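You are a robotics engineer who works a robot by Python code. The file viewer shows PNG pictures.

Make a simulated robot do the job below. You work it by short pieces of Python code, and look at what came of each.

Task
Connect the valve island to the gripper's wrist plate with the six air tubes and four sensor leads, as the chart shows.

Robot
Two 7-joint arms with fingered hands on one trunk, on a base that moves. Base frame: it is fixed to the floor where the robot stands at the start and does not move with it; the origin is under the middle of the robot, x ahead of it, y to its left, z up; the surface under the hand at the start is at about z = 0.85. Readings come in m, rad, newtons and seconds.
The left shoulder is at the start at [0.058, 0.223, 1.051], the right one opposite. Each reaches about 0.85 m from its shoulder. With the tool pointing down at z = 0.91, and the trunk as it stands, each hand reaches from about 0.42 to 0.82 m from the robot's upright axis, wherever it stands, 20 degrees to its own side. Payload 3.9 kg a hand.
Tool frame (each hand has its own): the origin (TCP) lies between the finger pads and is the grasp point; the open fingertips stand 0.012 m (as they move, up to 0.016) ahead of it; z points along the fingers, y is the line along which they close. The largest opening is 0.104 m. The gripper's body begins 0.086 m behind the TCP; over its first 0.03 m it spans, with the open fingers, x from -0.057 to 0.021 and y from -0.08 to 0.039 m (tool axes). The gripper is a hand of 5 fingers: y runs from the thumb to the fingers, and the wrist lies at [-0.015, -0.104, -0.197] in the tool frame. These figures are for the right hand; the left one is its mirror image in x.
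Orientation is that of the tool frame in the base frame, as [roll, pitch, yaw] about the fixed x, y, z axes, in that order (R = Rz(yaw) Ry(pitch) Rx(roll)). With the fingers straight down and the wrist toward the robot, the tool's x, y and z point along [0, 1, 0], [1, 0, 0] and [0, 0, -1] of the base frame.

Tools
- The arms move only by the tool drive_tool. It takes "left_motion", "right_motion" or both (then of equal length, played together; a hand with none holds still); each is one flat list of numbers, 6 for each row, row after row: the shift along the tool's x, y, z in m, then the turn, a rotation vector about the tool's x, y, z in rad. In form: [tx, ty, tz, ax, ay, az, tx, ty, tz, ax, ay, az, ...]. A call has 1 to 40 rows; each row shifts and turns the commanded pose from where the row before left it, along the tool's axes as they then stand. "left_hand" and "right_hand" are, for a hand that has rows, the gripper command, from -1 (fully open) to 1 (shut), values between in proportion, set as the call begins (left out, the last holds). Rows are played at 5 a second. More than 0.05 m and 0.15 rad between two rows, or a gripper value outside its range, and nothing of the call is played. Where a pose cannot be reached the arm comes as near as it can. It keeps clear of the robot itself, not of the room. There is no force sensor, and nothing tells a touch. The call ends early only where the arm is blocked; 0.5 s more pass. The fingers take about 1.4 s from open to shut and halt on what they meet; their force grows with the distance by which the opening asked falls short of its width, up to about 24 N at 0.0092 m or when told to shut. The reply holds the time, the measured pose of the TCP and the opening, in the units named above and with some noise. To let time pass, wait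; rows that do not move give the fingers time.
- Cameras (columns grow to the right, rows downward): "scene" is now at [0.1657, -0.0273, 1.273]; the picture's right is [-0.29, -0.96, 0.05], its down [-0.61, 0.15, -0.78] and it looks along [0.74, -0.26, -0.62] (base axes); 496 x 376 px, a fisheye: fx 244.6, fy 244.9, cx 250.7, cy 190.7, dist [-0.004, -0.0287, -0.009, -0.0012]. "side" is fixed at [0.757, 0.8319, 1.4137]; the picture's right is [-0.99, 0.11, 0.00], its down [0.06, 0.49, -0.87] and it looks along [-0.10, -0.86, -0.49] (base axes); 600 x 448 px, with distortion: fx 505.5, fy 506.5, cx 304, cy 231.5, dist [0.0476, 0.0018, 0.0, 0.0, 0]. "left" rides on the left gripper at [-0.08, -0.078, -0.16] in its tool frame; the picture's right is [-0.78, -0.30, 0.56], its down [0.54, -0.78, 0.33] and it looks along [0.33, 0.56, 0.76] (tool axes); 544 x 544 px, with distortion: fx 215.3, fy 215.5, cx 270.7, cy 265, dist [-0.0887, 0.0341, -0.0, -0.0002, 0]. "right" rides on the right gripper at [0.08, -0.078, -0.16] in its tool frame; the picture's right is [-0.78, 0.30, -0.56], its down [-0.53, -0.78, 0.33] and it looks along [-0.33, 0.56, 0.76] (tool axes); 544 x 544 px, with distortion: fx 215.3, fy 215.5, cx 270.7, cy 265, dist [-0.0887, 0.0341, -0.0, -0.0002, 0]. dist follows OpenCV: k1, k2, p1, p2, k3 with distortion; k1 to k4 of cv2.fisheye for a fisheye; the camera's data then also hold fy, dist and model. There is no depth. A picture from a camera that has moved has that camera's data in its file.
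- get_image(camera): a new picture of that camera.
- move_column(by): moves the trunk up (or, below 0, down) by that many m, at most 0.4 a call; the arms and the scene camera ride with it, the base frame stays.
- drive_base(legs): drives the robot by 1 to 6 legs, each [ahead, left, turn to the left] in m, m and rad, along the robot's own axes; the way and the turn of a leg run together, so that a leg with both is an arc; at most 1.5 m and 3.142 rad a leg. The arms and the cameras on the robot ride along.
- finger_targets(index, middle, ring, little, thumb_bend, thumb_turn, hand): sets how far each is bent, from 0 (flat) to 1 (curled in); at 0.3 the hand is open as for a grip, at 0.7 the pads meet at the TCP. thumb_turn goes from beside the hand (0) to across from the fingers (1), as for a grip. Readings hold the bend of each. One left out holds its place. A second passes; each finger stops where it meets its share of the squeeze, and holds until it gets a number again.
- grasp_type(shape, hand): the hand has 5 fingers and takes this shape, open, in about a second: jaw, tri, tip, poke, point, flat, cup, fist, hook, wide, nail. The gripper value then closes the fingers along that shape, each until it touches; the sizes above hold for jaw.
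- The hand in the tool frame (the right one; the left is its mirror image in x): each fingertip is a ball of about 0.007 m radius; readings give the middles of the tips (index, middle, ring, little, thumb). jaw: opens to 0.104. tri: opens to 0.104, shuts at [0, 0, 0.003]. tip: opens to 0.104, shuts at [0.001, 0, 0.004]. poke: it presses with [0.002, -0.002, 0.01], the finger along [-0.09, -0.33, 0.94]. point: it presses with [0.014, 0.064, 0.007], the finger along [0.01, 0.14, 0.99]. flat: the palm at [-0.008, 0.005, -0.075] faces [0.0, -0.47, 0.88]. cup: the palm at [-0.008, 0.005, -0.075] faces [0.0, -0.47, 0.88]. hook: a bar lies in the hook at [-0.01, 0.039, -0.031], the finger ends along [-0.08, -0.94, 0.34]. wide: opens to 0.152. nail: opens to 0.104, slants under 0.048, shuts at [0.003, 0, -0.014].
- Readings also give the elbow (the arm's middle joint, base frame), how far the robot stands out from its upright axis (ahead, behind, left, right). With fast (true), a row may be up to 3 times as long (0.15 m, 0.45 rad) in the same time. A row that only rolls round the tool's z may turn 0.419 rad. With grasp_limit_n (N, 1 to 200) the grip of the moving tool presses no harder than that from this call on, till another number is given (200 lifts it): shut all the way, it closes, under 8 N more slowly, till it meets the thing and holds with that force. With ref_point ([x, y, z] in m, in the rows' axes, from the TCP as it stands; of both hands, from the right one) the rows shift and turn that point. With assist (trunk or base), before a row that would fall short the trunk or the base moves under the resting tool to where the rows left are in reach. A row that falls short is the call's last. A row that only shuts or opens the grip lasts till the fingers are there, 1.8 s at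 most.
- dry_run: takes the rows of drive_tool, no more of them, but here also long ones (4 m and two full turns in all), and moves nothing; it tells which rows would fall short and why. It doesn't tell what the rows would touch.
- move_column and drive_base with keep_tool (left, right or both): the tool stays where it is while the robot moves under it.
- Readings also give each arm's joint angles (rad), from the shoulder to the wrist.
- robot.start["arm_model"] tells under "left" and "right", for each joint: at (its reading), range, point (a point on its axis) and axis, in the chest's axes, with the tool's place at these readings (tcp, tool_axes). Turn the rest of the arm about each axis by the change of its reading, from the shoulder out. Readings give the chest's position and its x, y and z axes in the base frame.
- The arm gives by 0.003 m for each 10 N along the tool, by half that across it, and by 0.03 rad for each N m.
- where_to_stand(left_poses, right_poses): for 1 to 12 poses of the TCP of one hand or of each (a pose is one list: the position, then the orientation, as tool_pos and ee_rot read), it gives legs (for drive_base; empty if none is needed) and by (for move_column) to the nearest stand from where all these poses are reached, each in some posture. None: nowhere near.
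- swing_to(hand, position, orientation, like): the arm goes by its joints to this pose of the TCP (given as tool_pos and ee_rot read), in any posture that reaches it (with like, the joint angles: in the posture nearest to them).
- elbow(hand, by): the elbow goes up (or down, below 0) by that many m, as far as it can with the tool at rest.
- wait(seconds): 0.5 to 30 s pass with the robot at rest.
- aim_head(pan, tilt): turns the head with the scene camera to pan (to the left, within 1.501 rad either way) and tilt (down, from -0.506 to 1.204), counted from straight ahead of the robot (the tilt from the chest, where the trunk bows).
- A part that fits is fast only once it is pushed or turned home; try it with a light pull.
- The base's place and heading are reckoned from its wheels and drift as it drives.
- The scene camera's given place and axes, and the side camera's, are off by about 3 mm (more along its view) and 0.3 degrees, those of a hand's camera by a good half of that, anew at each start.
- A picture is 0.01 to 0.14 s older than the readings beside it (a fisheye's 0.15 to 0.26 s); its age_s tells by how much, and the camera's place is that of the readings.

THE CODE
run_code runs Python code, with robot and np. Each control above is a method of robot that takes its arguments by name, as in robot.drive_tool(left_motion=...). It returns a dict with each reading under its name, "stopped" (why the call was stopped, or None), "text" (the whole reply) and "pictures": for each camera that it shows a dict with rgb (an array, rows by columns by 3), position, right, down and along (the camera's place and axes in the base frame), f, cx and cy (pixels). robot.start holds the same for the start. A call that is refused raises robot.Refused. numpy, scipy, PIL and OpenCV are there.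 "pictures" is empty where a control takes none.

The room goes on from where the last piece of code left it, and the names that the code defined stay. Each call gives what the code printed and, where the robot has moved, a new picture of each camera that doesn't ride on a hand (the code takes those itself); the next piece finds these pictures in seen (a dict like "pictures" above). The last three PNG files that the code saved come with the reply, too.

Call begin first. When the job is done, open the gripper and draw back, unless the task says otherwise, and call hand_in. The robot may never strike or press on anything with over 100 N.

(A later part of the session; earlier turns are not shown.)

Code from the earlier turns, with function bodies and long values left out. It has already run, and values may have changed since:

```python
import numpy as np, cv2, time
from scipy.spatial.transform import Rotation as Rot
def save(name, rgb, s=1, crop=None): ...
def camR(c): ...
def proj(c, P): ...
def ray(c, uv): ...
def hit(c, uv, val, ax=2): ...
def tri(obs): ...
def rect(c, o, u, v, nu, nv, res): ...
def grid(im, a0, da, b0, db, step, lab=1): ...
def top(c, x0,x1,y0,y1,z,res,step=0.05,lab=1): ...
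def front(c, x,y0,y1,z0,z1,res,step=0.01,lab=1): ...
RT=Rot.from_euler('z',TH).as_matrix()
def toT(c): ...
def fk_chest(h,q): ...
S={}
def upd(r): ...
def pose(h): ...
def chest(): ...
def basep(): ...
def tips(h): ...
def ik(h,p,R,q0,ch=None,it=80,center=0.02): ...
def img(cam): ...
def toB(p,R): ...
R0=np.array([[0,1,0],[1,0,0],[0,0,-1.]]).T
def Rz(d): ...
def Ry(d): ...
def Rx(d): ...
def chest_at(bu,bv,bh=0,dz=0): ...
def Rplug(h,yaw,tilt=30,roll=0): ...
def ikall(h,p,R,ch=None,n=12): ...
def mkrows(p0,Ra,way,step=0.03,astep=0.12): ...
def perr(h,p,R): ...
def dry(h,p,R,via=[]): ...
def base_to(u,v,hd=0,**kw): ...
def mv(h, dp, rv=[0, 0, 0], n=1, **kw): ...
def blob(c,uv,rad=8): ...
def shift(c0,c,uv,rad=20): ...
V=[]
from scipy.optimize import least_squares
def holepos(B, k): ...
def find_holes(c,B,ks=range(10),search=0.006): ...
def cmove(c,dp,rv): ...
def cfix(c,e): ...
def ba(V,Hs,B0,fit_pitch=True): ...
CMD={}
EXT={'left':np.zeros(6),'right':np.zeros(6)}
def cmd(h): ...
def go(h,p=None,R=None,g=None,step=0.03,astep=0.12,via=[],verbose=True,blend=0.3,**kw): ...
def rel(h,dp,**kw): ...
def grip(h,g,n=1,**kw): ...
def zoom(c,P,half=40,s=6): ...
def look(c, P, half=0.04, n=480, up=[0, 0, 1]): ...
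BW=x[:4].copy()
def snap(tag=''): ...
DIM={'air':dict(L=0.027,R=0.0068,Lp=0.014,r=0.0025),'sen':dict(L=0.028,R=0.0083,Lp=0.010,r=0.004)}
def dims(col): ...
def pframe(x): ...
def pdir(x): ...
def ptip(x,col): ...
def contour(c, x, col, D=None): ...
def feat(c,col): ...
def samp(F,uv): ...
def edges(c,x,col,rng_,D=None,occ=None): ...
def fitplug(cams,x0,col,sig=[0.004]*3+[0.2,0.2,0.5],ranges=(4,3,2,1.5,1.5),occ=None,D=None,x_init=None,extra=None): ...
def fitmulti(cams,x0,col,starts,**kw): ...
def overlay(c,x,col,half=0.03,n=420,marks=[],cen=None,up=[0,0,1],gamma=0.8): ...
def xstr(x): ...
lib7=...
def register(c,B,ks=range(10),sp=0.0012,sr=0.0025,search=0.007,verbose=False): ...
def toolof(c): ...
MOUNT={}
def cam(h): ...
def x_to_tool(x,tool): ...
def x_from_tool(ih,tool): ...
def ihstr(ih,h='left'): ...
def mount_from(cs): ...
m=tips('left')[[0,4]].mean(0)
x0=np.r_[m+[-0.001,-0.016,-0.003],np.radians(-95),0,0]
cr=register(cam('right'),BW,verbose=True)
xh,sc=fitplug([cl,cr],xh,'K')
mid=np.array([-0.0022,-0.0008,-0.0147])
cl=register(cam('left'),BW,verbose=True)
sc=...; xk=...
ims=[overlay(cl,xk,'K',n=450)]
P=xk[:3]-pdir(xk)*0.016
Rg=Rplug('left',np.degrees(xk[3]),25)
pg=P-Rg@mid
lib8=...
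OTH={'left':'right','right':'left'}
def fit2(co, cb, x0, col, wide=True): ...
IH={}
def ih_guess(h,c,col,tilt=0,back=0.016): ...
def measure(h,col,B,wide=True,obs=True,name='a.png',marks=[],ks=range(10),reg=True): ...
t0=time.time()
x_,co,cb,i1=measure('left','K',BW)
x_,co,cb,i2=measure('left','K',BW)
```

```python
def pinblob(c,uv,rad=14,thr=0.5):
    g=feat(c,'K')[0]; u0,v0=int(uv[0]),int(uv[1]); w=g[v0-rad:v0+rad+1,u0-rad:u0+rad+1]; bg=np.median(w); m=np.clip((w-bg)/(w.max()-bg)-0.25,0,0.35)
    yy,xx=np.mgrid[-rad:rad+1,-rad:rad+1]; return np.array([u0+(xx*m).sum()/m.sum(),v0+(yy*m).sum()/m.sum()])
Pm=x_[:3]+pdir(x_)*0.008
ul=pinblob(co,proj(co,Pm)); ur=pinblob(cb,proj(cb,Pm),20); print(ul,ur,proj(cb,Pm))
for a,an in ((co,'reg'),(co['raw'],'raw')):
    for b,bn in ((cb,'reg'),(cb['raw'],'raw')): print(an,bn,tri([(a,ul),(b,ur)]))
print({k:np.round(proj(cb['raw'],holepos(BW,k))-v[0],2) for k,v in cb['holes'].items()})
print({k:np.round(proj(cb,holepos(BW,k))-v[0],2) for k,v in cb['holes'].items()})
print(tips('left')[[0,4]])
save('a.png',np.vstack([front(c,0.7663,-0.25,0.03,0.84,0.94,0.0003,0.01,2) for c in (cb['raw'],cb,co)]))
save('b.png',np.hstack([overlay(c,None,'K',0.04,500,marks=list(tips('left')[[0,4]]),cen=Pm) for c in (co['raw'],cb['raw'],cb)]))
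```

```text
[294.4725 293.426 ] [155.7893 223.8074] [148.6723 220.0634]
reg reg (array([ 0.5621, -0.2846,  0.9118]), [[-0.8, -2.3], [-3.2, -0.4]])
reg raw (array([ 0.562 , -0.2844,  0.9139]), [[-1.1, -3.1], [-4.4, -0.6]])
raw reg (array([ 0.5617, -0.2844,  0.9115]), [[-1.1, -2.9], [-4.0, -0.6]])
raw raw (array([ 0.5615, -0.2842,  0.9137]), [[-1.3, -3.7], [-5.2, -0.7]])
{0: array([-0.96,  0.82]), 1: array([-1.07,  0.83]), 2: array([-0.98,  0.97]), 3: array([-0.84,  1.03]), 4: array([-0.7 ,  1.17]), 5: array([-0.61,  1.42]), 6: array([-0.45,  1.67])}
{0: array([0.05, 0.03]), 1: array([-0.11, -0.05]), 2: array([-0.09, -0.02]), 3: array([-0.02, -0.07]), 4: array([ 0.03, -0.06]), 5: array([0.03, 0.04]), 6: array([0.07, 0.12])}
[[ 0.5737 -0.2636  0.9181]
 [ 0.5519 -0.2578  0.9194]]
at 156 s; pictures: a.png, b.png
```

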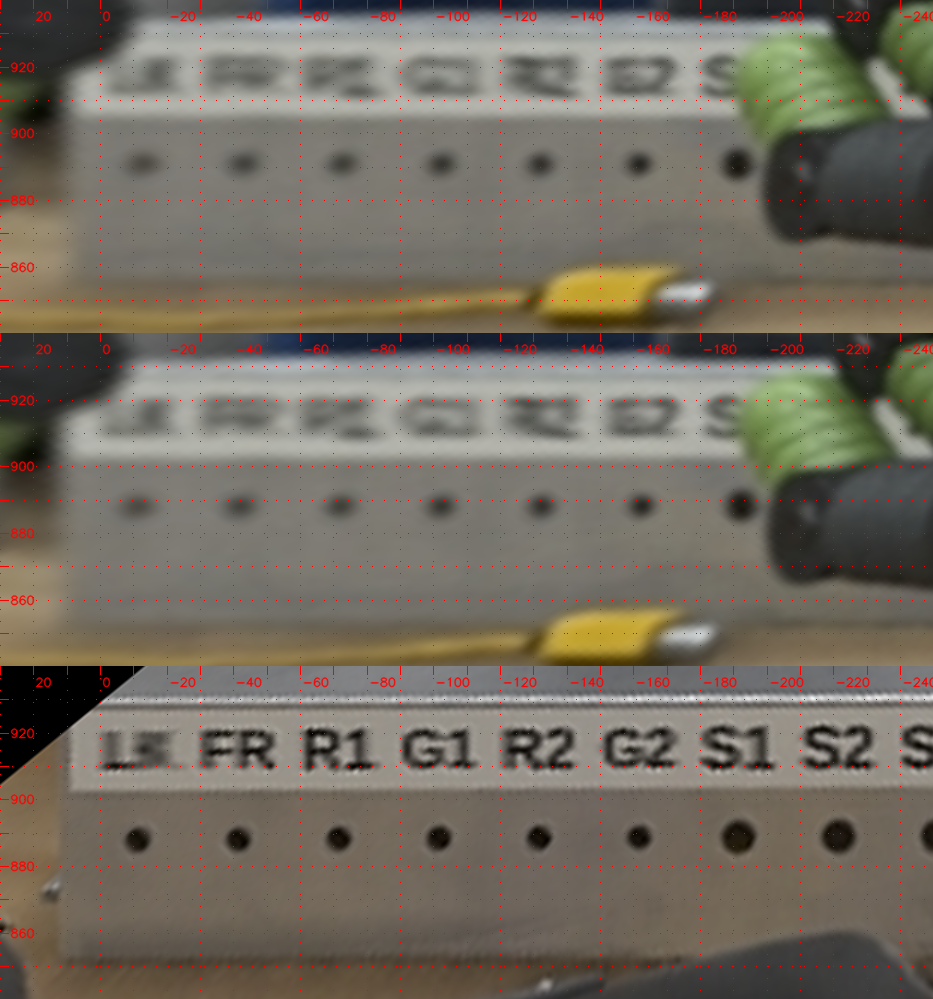

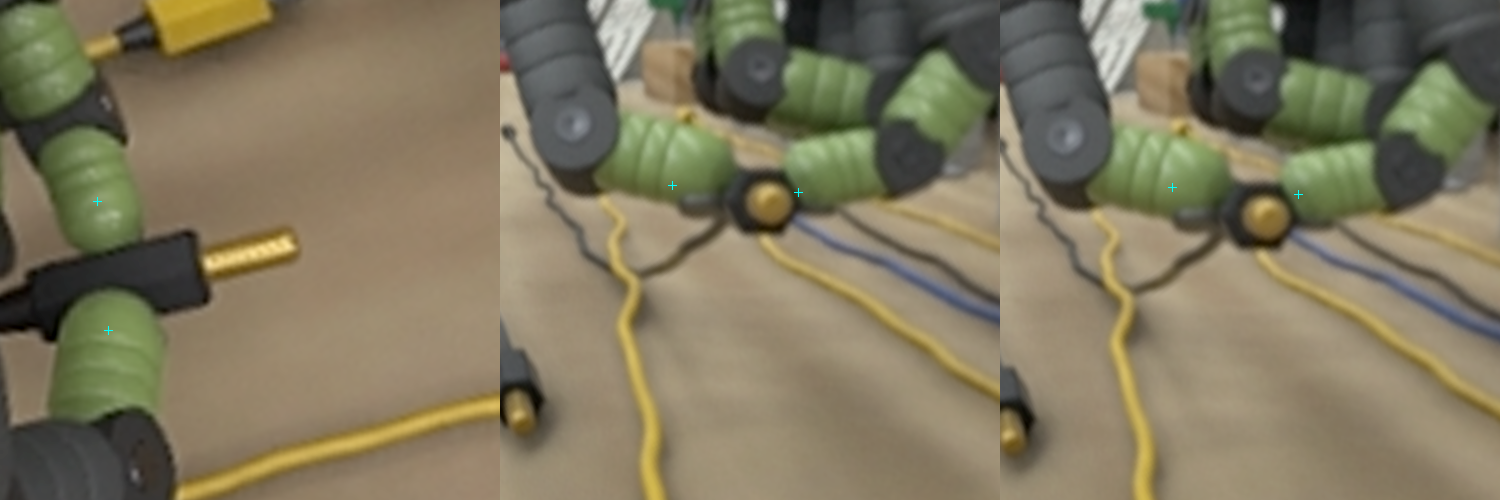

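```python
lib9 = r'''
def pinblob(c,uv,rad=14):
    g=feat(c,'K')[0]; u0,v0=int(uv[0]),int(uv[1]); w=g[v0-rad:v0+rad+1,u0-rad:u0+rad+1]; bg=np.median(w); m=np.clip((w-bg)/(w.max()-bg)-0.25,0,0.35)
    yy,xx=np.mgrid[-rad:rad+1,-rad:rad+1]; return np.array([u0+(xx*m).sum()/m.sum(),v0+(yy*m).sum()/m.sum()])
def fit_free(co,cb,x0,col,wide=True,span=0.006):
    # the other camera may shift freely: it only gives the direction
    x1,sc=fit2(co,None,x0,col,wide)
    r=x1[:3]-co['position']; r/=np.linalg.norm(r); n=np.cross(pdir(x1),r); n/=np.linalg.norm(n)
    rb=x1[:3]-cb['position']; rb/=np.linalg.norm(rb); e1=np.cross(rb,[0,0,1]); e1/=np.linalg.norm(e1); e2=np.cross(rb,e1); feat(cb,col)
    cand=[]
    for a in (-0.25,0,0.25):
        e=Rot.from_matrix(Rot.from_rotvec(n*a).as_matrix()@pframe(x1)).as_euler('ZYX'); xx=np.r_[x1[:3],e[0],-e[1],e[2]]
        Q,N,K=contour(cb,xx,col); Pw=xx[:3]+Q@pframe(xx).T; f=feat(cb,col)
        for s1 in np.arange(-span,span+1e-6,0.0007):
            for s2 in np.arange(-span,span+1e-6,0.0007):
                uv=proj(cb,Pw+s1*e1+s2*e2); U=np.stack([uv-N,uv+N],1); pr=np.where(K[:,None]==0,samp(f[0],U),samp(f[1],U))
                cand.append((np.clip(pr[:,0]-pr[:,1],-30,30).sum(),xx,s1*e1+s2*e2))
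    cand.sort(key=lambda a:-a[0]); _,xx,sh=cand[0]
    for it in range(4):
        xb,_=fitplug([cb],xx+np.r_[sh,0,0,0],col,sig=[0.002]*3+[0.3,0.3,0.3],ranges=(2,1.5)); sh=xb[:3]-xx[:3]
        c2=cmove(cb,-sh,np.zeros(3)); xx,sc=fitplug([co,c2],np.r_[xx[:3],xb[3:]],col,sig=[0.002]*3+[0.3,0.3,0.3],ranges=(2,1.5))
    return xx,sc,c2,sh
def measure_free(h,col,name='a.png',wide=True):
    co=cam(h); cb=cam(OTH[h]); tl=toolof(co)
    ih=IH[h] if h in IH else ih_guess(h,co,col,12)
    x,sc,c2,sh=fit_free(co,cb,x_from_tool(ih,tl),col,wide); IH[h]=x_to_tool(x,tl)
    print(xstr(x),'score',np.round(sc),ihstr(IH[h],h),'shift',np.round(sh*1000,1),'w',S[h+'_grip_width'])
    ims=[overlay(c,x,col,n=360) for c in (co,c2)]
    if name: save(name,np.hstack(ims))
    return x,ims
MID={'left':np.array([-0.0022,-0.0008,-0.0147]),'right':np.array([0.0026,0.0,-0.0148])}
def locate(c,guess,yaw,col,span=0.004):
    x0=[guess[0],guess[1],0.855 if col!='Y' else 0.856,np.radians(yaw),0,0]
    return fitmulti([c],x0,col,[[a,b,0,0,0,0] for a in(-span,0,span) for b in (-span,0,span)],sig=[0.01,0.01,0.0001,0.3,0.01,0.05])
'''
open('lib9.py','w').write(lib9); exec(lib9)
IH.pop('left',None)
x_,i1=measure_free('left','K')
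rel('left',[0,0,-0.058],step=0.01)
grip('left',0.5,grasp_limit_n=5)
rel('left',[0,0,0.02])
Rg=Rplug('left',-102,38); mid=MID['left']
go('left',np.array([0.565,-0.258,0.858])-Rg@mid+[0,0.01,0.025],Rg)
cl=register(cam('left'),BW,verbose=True)
xk,sc=locate(cl,[0.561,-0.274],-102,'K'); print(xstr(xk),sc)
P=xk[:3]-pdir(xk)*0.017; P[2]=0.858
Rg=Rplug('left',np.degrees(xk[3]),38); pg=P-Rg@mid
go('left',pg+[0,0,0.01],Rg,step=0.01)
ims=[]
go('left',pg+[0,0,-0.001],Rg,step=0.005,verbose=False); snap('down')
grip('left',1,grasp_limit_n=5); snap('shut')
rel('left',[0,0,0.032],step=0.008,verbose=False); snap('lift')
save('b.png',np.hstack(ims))
IH.pop('left',None)
x_,i2=measure_free('left','K'); save('a.png',np.hstack(i1+i2))
```

```text
F [ 561.  -275.5  909.4] yaw -92.6 pitch -7.6 roll 63 score [58. 20.] in hand F [-13.   -0.3   0.9] tilt 32.9 side 9.4 shift [ 9.2 -3.   2. ] w 0.0058
left at [ 0.5654 -0.2626  0.8482] err [0.4 0.3 1.5] [-0.1 -0.1  0.1] w 0.0053
grip 0.5 w 0.0262 index [-0.0026  0.0204 -0.0136] thumb [-0.0022 -0.0212 -0.0148]
left at [ 0.5651 -0.2625  0.8674] err [0.  0.4 0.7] [-0.1 -0.1  0.1] w 0.0259
left at [ 0.5656 -0.2561  0.8709] err [ 1.3 -0.8  0.8] [ 0.2  0.2 -0.2] w 0.0259
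reg [2, 3, 4, 5, 6, 7, 8, 9] d [-0.1 -0.2  1.2 -1.  -1.2  0.3] rms 0.03
F [ 559.5 -276.1  855. ] yaw -102.9 pitch -0.1 roll 3 [77.691]
left at [ 0.5625 -0.2682  0.8552] err [ 0.1 -1.4  0.1] [-0.   0.4  0.2] w 0.0259
left at [ 0.5633 -0.2664  0.8496] err [0.9 0.4 5.5] [ 0.3 -0.5  0.1] w 0.0259
down cmd z 0.8441 meas [ 0.5633 -0.2664  0.8496] tips z [0.8621 0.8625] w 0.0259 [-0.0026  0.0204 -0.0136 -0.0022 -0.0212 -0.0148]
grip 1 w 0.0063 index [-0.0042  0.0093 -0.0131] thumb [-0.0037 -0.0147 -0.0154]
shut cmd z 0.8441 meas [ 0.5634 -0.2662  0.8494] tips z [0.8624 0.8638] w 0.0063 [-0.0042  0.0093 -0.0131 -0.0037 -0.0147 -0.0154]
lift cmd z 0.8761 meas [ 0.5618 -0.2678  0.876 ] tips z [0.8878 0.8891] w 0.006 [-0.0034  0.0088 -0.0123 -0.0031 -0.0141 -0.0142]
F [ 558.8 -276.2  880.9] yaw -105.6 pitch 5.9 roll 66 score [65. 53.] in hand F [-10.5  -2.2   2.3] tilt 32.3 side -2.9 shift [ 4.9 12.   3.5] w 0.006
at 166 s; pictures: scene, side, b.png, a.png
```

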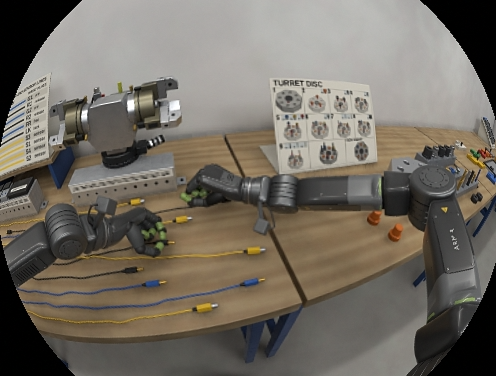

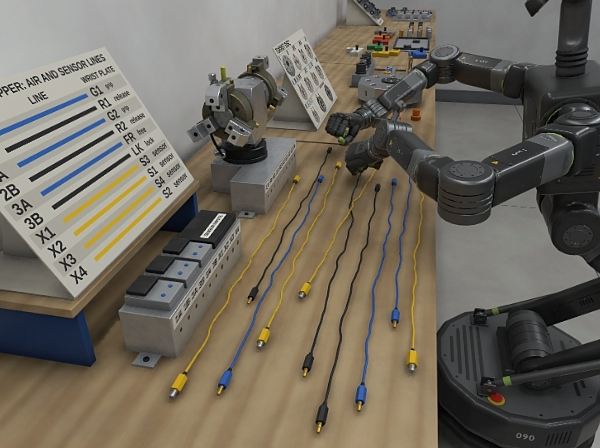

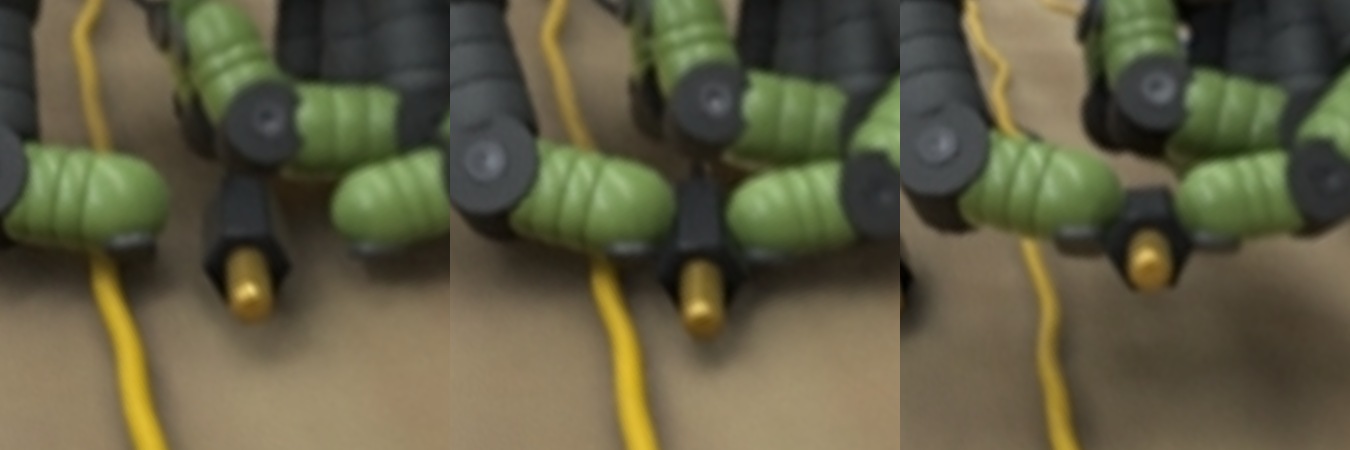

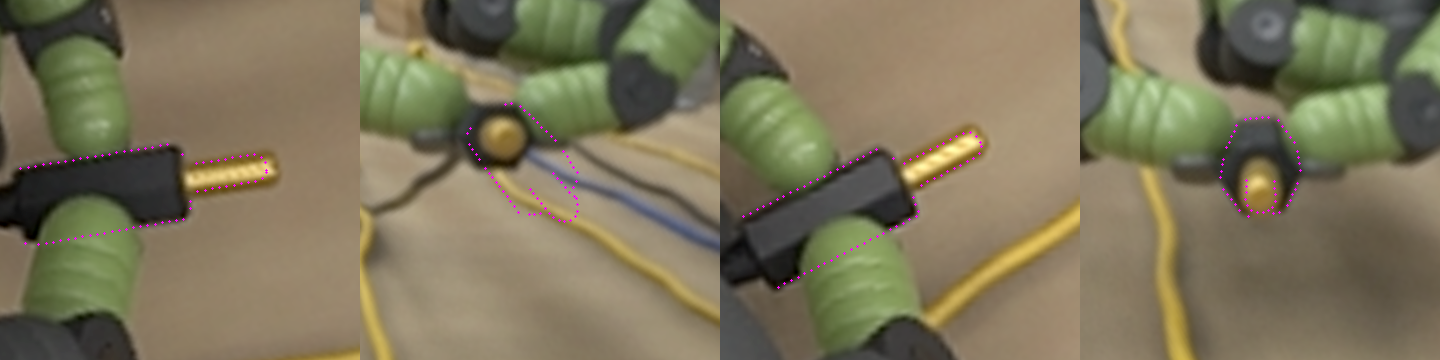

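```python
def Rins(h,tilt,roll):
    # roll>0: thumb side up
    return Rplug(h,0,tilt,(-roll if h=='left' else roll))
print(Rins('left',26,32).T)
def test(h,port,tilt,roll,b):
    R=Rins(h,tilt,roll); p=np.array(port)-[0.02,0,0]-R@(MID[h]+[0,0,0.004]); ch=chest_at(*b)
    q,e,m=ik(h,p,R,S[h+'_joint angles'],ch); cp,cR=ch; el=cp+cR@fk_chest(h,q)[3][3]
    return np.round(q,2),round(e,3),round(m,2),np.round(el,2)
for roll in (32,-17):
  for b in [(0.05,-0.30,0,0),(0.05,-0.30,20,0),(0.05,-0.45,20,0),(0.05,-0.30,0,-0.1),(0.05,-0.30,0,0.1)]:
    print('roll',roll,'base',b)
    for k in (0,4,9): print('   ',k,*test('left',holepos(BW,k),26,roll,b))
```

```text
[[-0.8988 -0.2323 -0.3718]
 [ 0.      0.848  -0.5299]
 [ 0.4384 -0.4763 -0.7622]]
roll 32 base (0.05, -0.3, 0, 0)
    0 [ 1.64  0.67 -1.3   1.2   1.13 -1.49  2.32] 0.0 0.52 [0.38 0.11 1.03]
    4 [ 1.62  0.44 -1.26  1.2   1.04 -1.58  2.51] 0.0 0.42 [0.41 0.05 1.02]
    9 [ 1.61  0.05 -1.18  0.94  0.88 -1.64  2.61] 0.0 0.36 [ 0.44 -0.08  1.02]
roll 32 base (0.05, -0.3, 20, 0)
    0 [ 1.72 -0.05 -1.27  0.47  1.11 -1.35  1.99] 0.0 0.36 [0.35 0.01 1.05]
    4 [ 1.73 -0.25 -1.31  0.43  1.08 -1.37  2.17] 0.0 0.15 [ 0.36 -0.06  1.05]
    9 [ 1.8  -0.4  -1.25  0.03  1.03 -1.29  2.17] 0.143 0.0 [ 0.36 -0.1   1.07]
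roll 32 base (0.05, -0.45, 20, 0)
    0 [ 1.73  0.12 -1.32  0.33  1.24 -1.27  1.7 ] 0.022 0.3 [ 0.33 -0.09  1.05]
    4 [ 1.72 -0.04 -1.25  0.38  1.11 -1.33  1.9 ] 0.0 0.35 [ 0.35 -0.14  1.05]
    9 [ 1.73 -0.27 -1.31  0.41  1.08 -1.37  2.16] 0.0 0.14 [ 0.36 -0.21  1.05]
roll 32 base (0.05, -0.3, 0, -0.1)
    0 [ 1.92  0.64 -1.47  1.11  1.33 -1.56  2.28] 0.0 0.45 [0.38 0.1  1.  ]
    4 [ 1.93  0.42 -1.49  1.11  1.33 -1.59  2.49] 0.0 0.42 [0.41 0.04 1.01]
    9 [ 1.92  0.03 -1.44  0.83  1.26 -1.63  2.59] 0.0 0.38 [ 0.43 -0.08  1.01]
roll 32 base (0.05, -0.3, 0, 0.1)
    0 [ 1.34  0.62 -1.06  1.17  0.89 -1.42  2.29] 0.0 0.59 [0.37 0.1  1.05]
    4 [ 1.28  0.35 -0.92  1.17  0.66 -1.57  2.4 ] 0.0 0.44 [0.4  0.02 1.02]
    9 [ 1.31 -0.04 -0.88  0.91  0.46 -1.59  2.49] 0.0 0.37 [ 0.41 -0.1   1.03]
roll -17 base (0.05, -0.3, 0, 0)
    0 [ 1.54  0.4  -1.35  1.18  0.32 -1.89  2.2 ] 0.0 0.12 [0.41 0.03 1.  ]
    4 [ 1.6   0.1  -1.45  0.96  0.4  -1.95  2.3 ] 0.0 0.06 [ 0.44 -0.06  1.01]
    9 [ 1.66 -0.4  -1.36  0.03  0.29 -1.66  2.22] 0.037 0.0 [ 0.4  -0.22  1.03]
roll -17 base (0.05, -0.3, 20, 0)
    0 [ 1.61 -0.32 -1.3   0.37  0.2  -1.49  2.03] 0.0 0.08 [ 0.36 -0.08  1.02]
    4 [ 1.67 -0.4  -1.33  0.03  0.23 -1.41  2.08] 0.144 0.0 [ 0.36 -0.1   1.04]
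    9 [ 1.65 -0.4  -1.43  0.03  0.32 -1.71  2.22] 0.293 0.0 [ 0.36 -0.11  1.03]
roll -17 base (0.05, -0.45, 20, 0)
    0 [ 1.59 -0.05 -1.21  0.45  0.17 -1.32  1.9 ] 0.0 0.35 [ 0.35 -0.14  1.01]
    4 [ 1.6  -0.24 -1.28  0.43  0.19 -1.48  2.01] 0.0 0.16 [ 0.36 -0.2   1.01]
    9 [ 1.64 -0.4  -1.34  0.15  0.24 -1.55  2.11] 0.205 0.0 [ 0.36 -0.26  1.03]
roll -17 base (0.05, -0.3, 0, -0.1)
    0 [ 1.91  0.41 -1.68  1.17  0.72 -1.87  2.24] 0.0 0.14 [0.42 0.04 1.  ]
    4 [ 1.94  0.09 -1.77  0.95  0.85 -1.91  2.32] 0.0 0.1 [ 0.43 -0.07  1.01]
    9 [ 1.85 -0.4  -1.46  0.07  0.47 -1.78  2.1 ] 0.021 0.0 [ 0.4  -0.22  0.98]
roll -17 base (0.05, -0.3, 0, 0.1)
    0 [ 1.15  0.24 -0.84  1.07 -0.25 -1.76  2.03] 0.0 0.25 [ 0.38 -0.01  0.98]
    4 [ 1.24 -0.03 -0.96  0.83 -0.24 -1.82  2.16] 0.0 0.19 [ 0.4  -0.1   1.01]
    9 [ 1.47 -0.4  -1.35  0.05  0.18 -1.61  2.35] 0.074 0.0 [ 0.4  -0.22  1.08]
at 166 s; pictures: none, as the robot has not moved
```

```python
def tool_for(h,tip,col,roll,yaw=0.,pitch=0.):
    # tool pose that puts the pin tip at tip, plug along yaw/pitch, thumb side up by roll
    F,Rp=IH[h]; d=Rp[:,0]; y=np.array([0,1.,0]); y=y-d*(y@d); y/=np.linalg.norm(y); A=np.stack([d,y,np.cross(d,y)],1)
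    W=Rz(yaw)@Ry(-pitch); dw=W[:,0]; r=np.radians(roll); yw=W@np.array([0,np.cos(r)*(1 if h=='left' else -1),-np.sin(r)])
    R=np.stack([dw,yw,np.cross(dw,yw)],1)@A.T
    return np.array(tip)-R@(F+d*dims(col)['Lp']),R
rel('left',[0,0,0.03],step=0.015)
hL=holepos(BW,0)
p1,R1=tool_for('left',[0.66,-0.12,0.93],'K',10,-50)
p2,R2=tool_for('left',hL+[-0.04,0,0.01],'K',30,0)
go('left',p2,R2,via=[(p1,R1)],step=0.02,astep=0.1)
print(S['left_joint angles'],RT.T@np.array(S['left_elbow']))
Ro=Rz(75)@Ry(-50)@R0
go('right',[0.70,-0.17,0.905],Ro,via=[(np.array([0.68,-0.28,0.915]),Ro)])
print(S['right_joint angles'],RT.T@np.array(S['right_elbow']))
x_,co,cb,i1=measure('left','K',BW,marks=[hL])
save('b.png',np.hstack([co['rgb'],cb['rgb']]))
```

```text
left at [ 0.5627 -0.2654  0.9058] err [ 0.3  1.5 -0.3] [0.  0.  0.1] w 0.006
left at [ 0.701  -0.011   0.8934] err [-0.2  0.6 -0.5] [-0.1  0.3 -0.1] w 0.006
[1.698, 0.838, -1.391, 1.536, 1.119, -1.527, 2.595] [0.3404 0.146  1.0481]
right at [ 0.7014 -0.1718  0.9059] err [ 1.4 -1.8  0.9] [0.  0.1 0. ] w 0.0
[1.812, 0.162, -2.11, 1.002, -2.29, -0.644, -2.185] [ 0.4398 -0.5666  1.0647]
reg [0, 1, 2, 3, 4, 5, 6, 7] d [-0.5 -0.8  0.9  0.9  0.1  0.1] rms 0.07
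reg [0, 6, 7, 8] d [-2.9 -6.2 -1.  -2.1  1.3 -1.3] rms 0.06
F [709.9  -9.6 902.4] yaw 1.7 pitch 3.3 roll 36 tip [724.8  -9.1 903.2] score [57. 36.] in hand F [-12.4  -3.8  -1.6] tilt 28.4 side -3.0 w 0.006
at 175 s; pictures: scene, side, a.png, b.png
```

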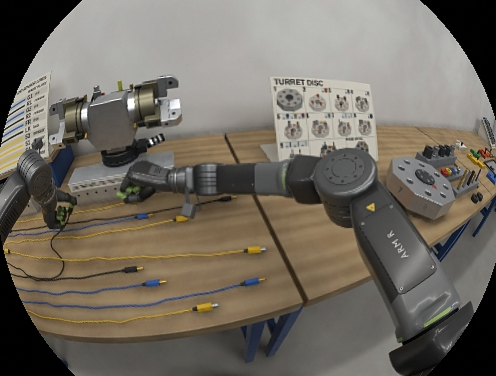

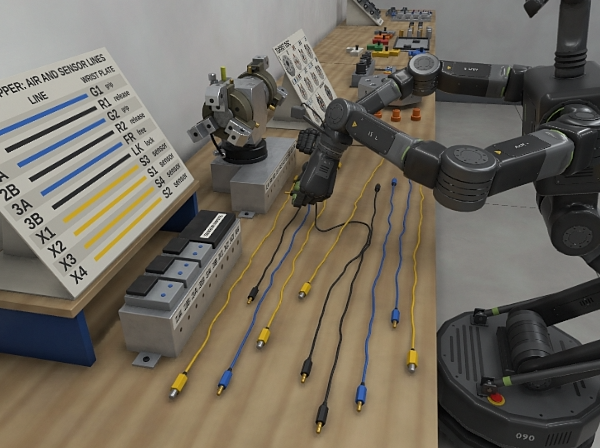

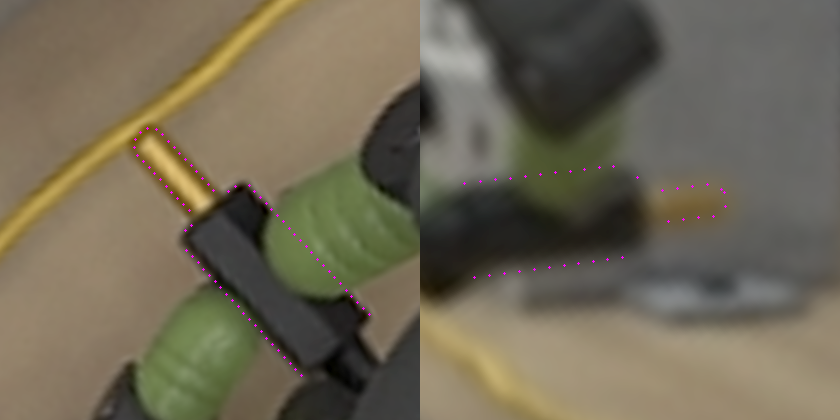

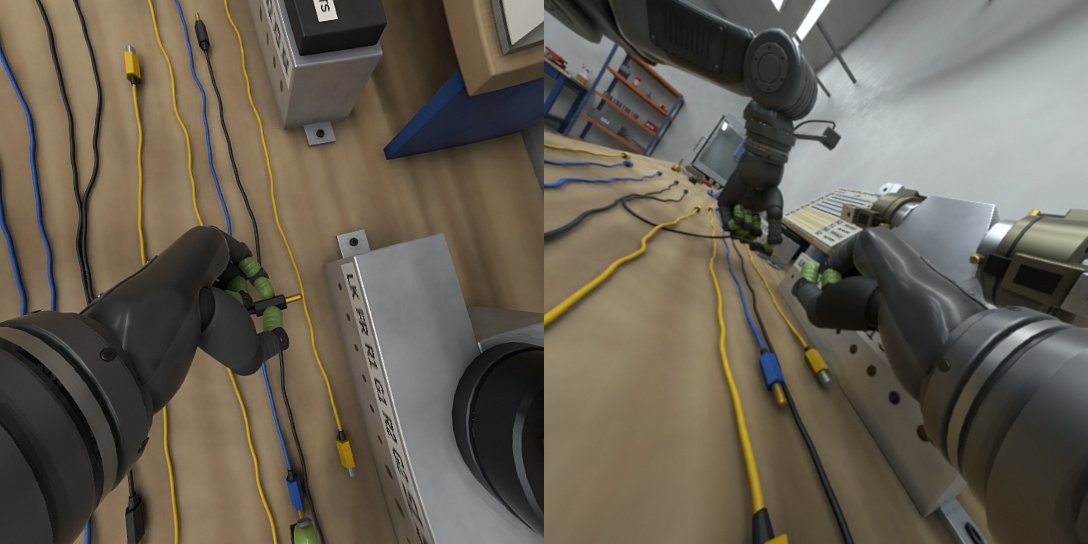

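```python
Ro=Rz(72)@Ry(-64)@R0
go('right',[0.70,-0.15,0.94],Ro)
print(S['right_joint angles'],RT.T@np.array(S['right_elbow']))
def servo(h,x,co,col,tip,roll,yaw=0.,pitch=0.,rot=True,**kw):
    pt,Rt=toolof(co); pc,Rc=cmd(h)
    if rot:
        p,R=tool_for(h,tip,col,roll,yaw,pitch); dR=R@Rt.T
        return go(h,pc+(p-pt),dR@Rc,blend=0,**kw)
    return go(h,pc+(np.array(tip)-ptip(x,col)),Rc,blend=0,**kw)
servo('left',x_,co,'K',hL+[-0.007,0,0],30,step=0.01)
x_,co,cb,i1=measure('left','K',BW,marks=[hL])
print('tip-hole',(ptip(x_,'K')-hL)*1000)
save('b.png',np.hstack([co['rgb'],cb['rgb']]))
```

```text
right at [ 0.7007 -0.1505  0.9393] err [ 0.7 -0.5 -0.7] [-0.2  0.1 -0.2] w 0.0
[1.677, 0.188, -1.874, 1.037, -2.18, -0.637, -2.449] [ 0.4346 -0.5706  1.0247]
left at [ 0.7349 -0.0126  0.8795] err [-0.1  0.2 -0.4] [ 0.  -0.1  0.2] w 0.006
reg [1, 2, 3, 4, 5, 6] d [ 0.1  0.2  0.8  1.  -0.2 -0.2] rms 0.14
reg [0, 1, 2, 3, 4, 5, 6, 7, 8, 9] d [-5.6 -7.1 -1.1 -3.2  1.4 -2.6] rms 0.06
F [743.3 -11.4 889. ] yaw 1.0 pitch 0.1 roll 33 tip [758.3 -11.2 889.1] score [62. 33.] in hand F [-12.1  -3.9  -2.6] tilt 28.1 side -2.4 w 0.006
tip-hole [-8.0205  0.0916  1.1195]
at 177 s; pictures: scene, side, a.png, b.png
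```

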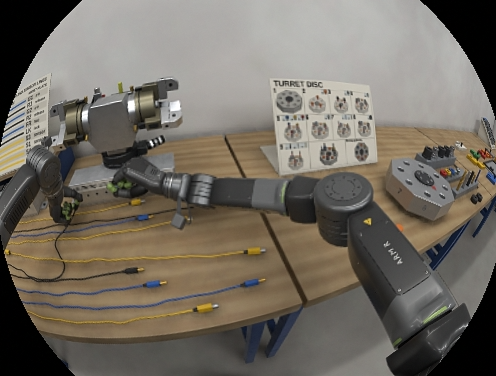

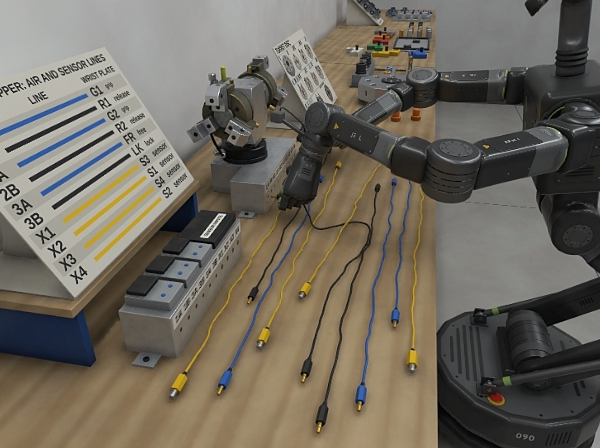

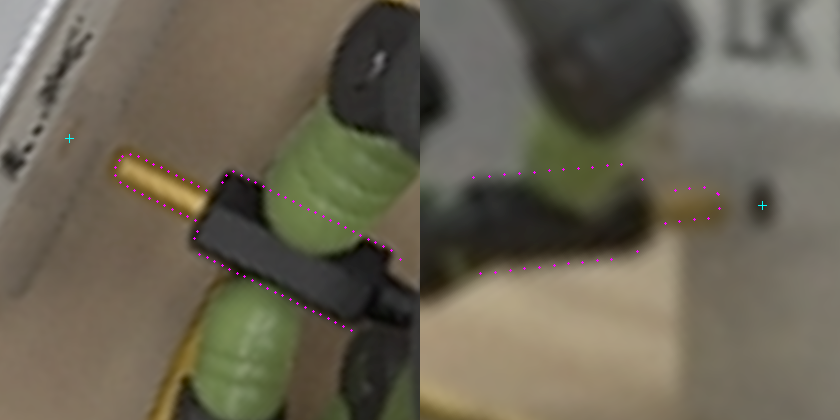

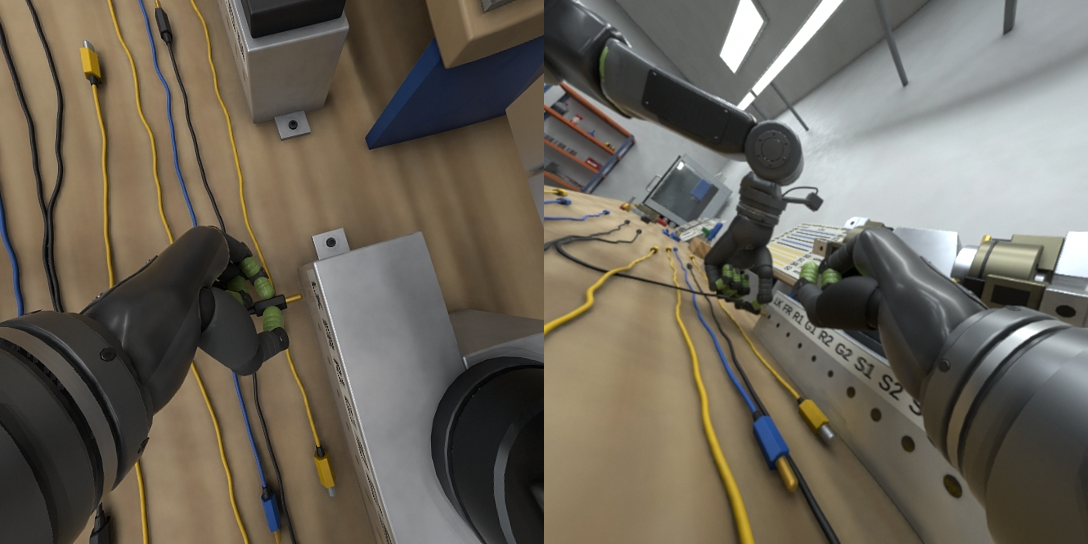

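```python
def enh(im,k=3):
    f=im.astype(np.float32); m=np.median(f,(0,1)); return np.clip((f-m)*k+128,0,255).astype(np.uint8)
a=front(co,BW[0],-0.20,0.03,0.85,0.935,0.0002,None)
a=grid(enh(a,2.5),0.03,-0.0002,0.935,-0.0002,0.01,2)
for k in range(7):
    h=holepos(BW,k); cv2.drawMarker(a,(int((0.03-h[1])/0.0002),int((0.935-h[2])/0.0002)),(0,255,255),cv2.MARKER_CROSS,9,1)
b=front(cb,BW[0],-0.20,0.03,0.85,0.935,0.0002,0.01,2)
save('a.png',np.vstack([a,b]))
print(co['position'],{k:np.round(proj(co,holepos(BW,k))-v[0],2) for k,v in co['holes'].items()})
```

```text
[0.7328 0.0085 1.0746] {1: array([0.04, 0.06]), 2: array([-0.12, -0.43]), 3: array([0.03, 0.05]), 4: array([0.04, 0.06]), 5: array([0.05, 0.15]), 6: array([-0.05, -0.11])}
at 177 s; pictures: a.png
```

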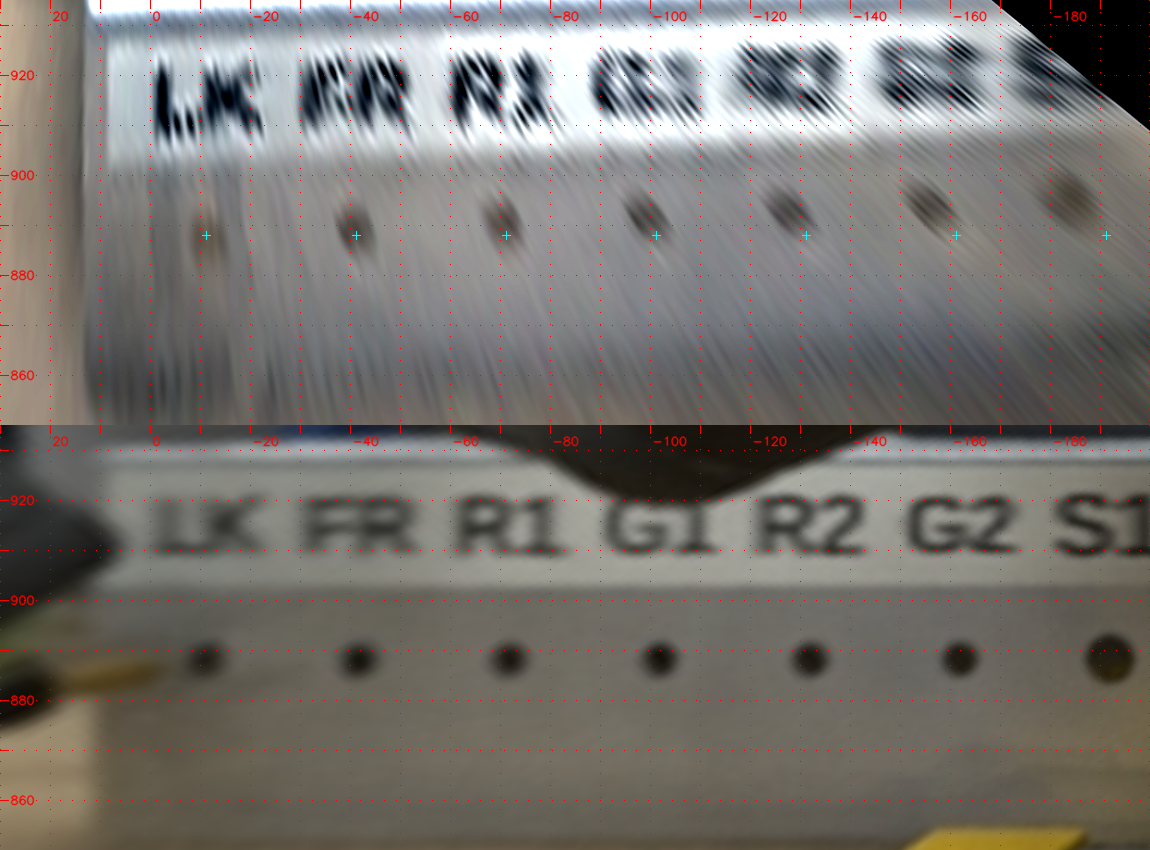

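```python
ims=[]; ims2=[]
cbd=cb['d'].copy()
def peek(h,P,half=0.03,n=300):
    co=cam(h); cb=cam(OTH[h]); cb=cmove(cb,cbd[:3],cbd[3:])
    e,ea=perr(h,*CMD[h]); t=co['tips']
    print('cmd',np.round(CMD[h][0]*1000,1),'err',np.round(e,1),'w',S[h+'_grip_width'],'tips x',t[[0,4],0]*1000)
    ims.append(look(co,P,half,n,up=[1,0,0])); ims2.append(look(cb,P,half,n))
for d in ([0.005,0,-0.0008],[0.004,0,0],[0.003,0,0],[0.003,0,0],[0.003,0,0]):
    rel('left',d,step=0.002,verbose=False); peek('left',hL-[0.015,0,0])
save('a.png',np.vstack([np.hstack(ims),np.hstack(ims2)]))
```

```text
cmd [740.  -12.8 879.1] err [-1.3  0.1 -0. ] w 0.006 tips x [-3.4 -3.1]
cmd [744.  -12.8 879.1] err [-2.5 -1.9  1.3] w 0.006 tips x [-3.4 -3.1]
cmd [747.  -12.8 879.1] err [ 0.  -0.7  0.9] w 0.006 tips x [-3.4 -2.3]
cmd [750.  -12.8 879.1] err [-1.2  0.   0.9] w 0.0061 tips x [-3.4 -0.4]
cmd [753.  -12.8 879.1] err [-1.9 -1.   0.7] w 0.0061 tips x [-3.4 -0.4]
at 183 s; pictures: scene, side, a.png
```

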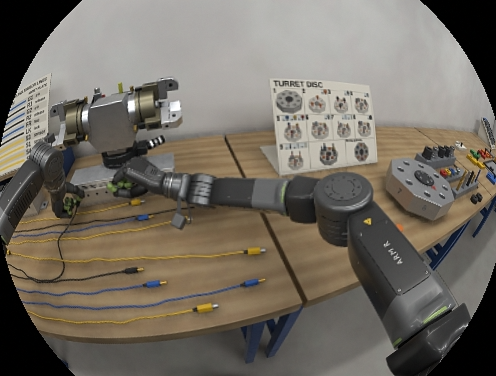

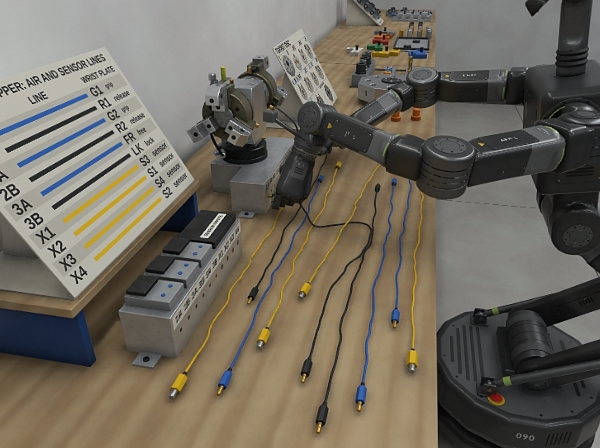

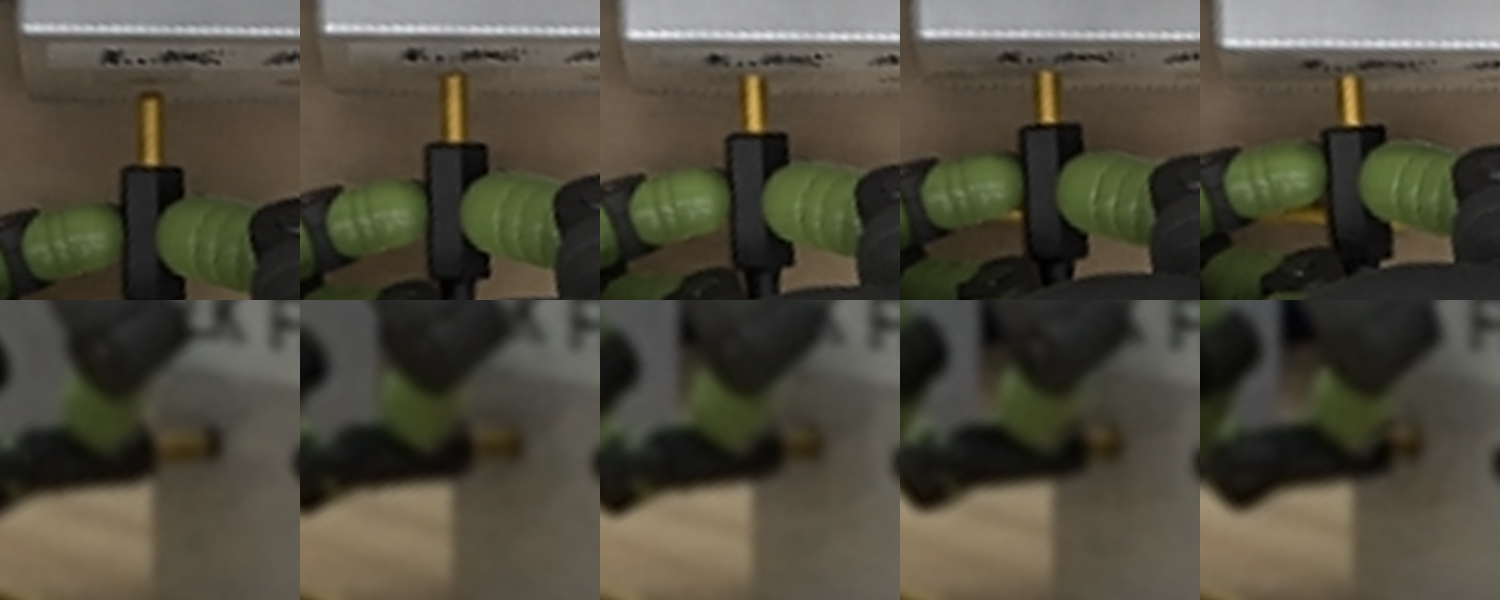

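```python
ims=[]; ims2=[]
grip('left',1,n=3,grasp_limit_n=16); peek('left',hL-[0.015,0,0])
for d in ([0.002,0,0],[0.002,0,0],[0.002,0,0]):
    rel('left',d,step=0.002,verbose=False); peek('left',hL-[0.015,0,0])
save('a.png',np.vstack([np.hstack(ims),np.hstack(ims2)]))
```

```text
grip 1 w 0.0055 index [-0.0034  0.0088 -0.0123] thumb [-0.0004 -0.0135 -0.0139]
cmd [753.  -12.8 879.1] err [-1.7 -1.   0.8] w 0.0055 tips x [-3.4 -0.4]
cmd [755.  -12.8 879.1] err [-2.   0.4  1.4] w 0.0054 tips x [-3.4 -0.4]
cmd [757.  -12.8 879.1] err [-2.6 -0.6  1.1] w 0.0054 tips x [-3.4 -0.4]
cmd [759.  -12.8 879.1] err [-1.9  1.3  1.6] w 0.0054 tips x [-3.4  0.2]
at 186 s; pictures: scene, side, a.png
```

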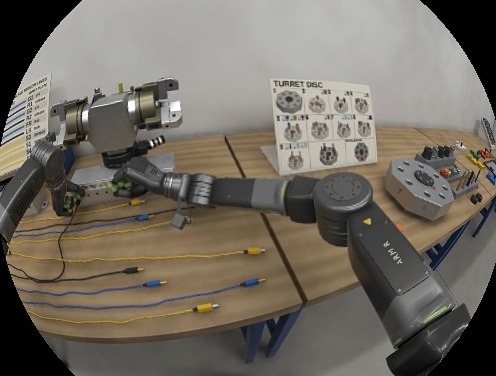

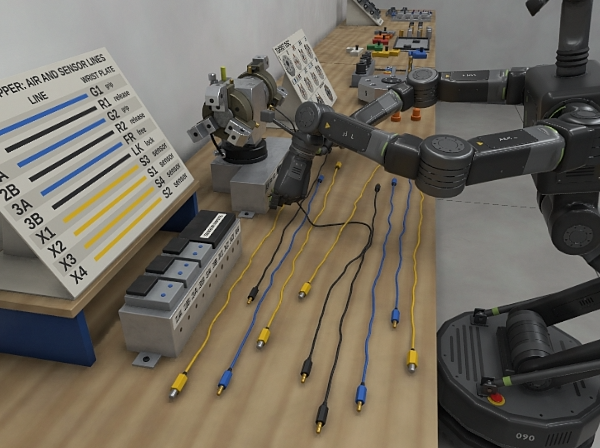

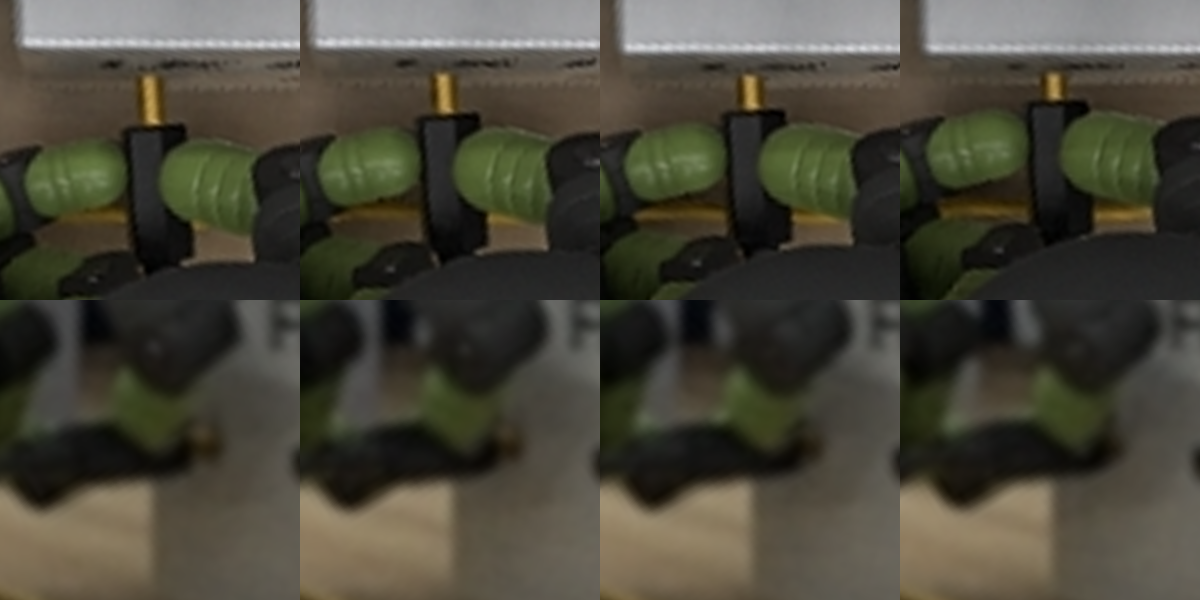

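```python
ims=[]; ims2=[]
grip('left',1,n=2,grasp_limit_n=22)
for d in ([0.002,0,0],[0.002,0,0],[0.002,0,0],[0.002,0,0]):
    rel('left',d,step=0.002,verbose=False); peek('left',hL-[0.015,0,0])
save('a.png',np.vstack([np.hstack(ims),np.hstack(ims2)]))
```

```text
grip 1 w 0.0054 index [-0.0034  0.0088 -0.0123] thumb [-0.0014 -0.0128 -0.0145]
cmd [761.  -12.8 879.1] err [-3.6  1.   1.6] w 0.0054 tips x [-3.4 -1.4]
left at [ 0.7585 -0.0135  0.8811] err [-4.5 -0.7  2. ] [-0.  -0.1  0.2] w 0.0054
cmd [763.  -12.8 879.1] err [-4.5 -0.7  2. ] w 0.0054 tips x [-3.4 -1.4]
cmd [765.  -12.8 879.1] err [-3.5 -1.  -0.1] w 0.0054 tips x [-3.4 -1.4]
left at [ 0.7617 -0.0138  0.8791] err [-5.3 -0.9 -0. ] [-0.  -0.1  0.3] w 0.0054
cmd [767.  -12.8 879.1] err [-5.3 -0.9 -0. ] w 0.0054 tips x [-3.4 -1.4]
at 188 s; pictures: scene, side, a.png
```

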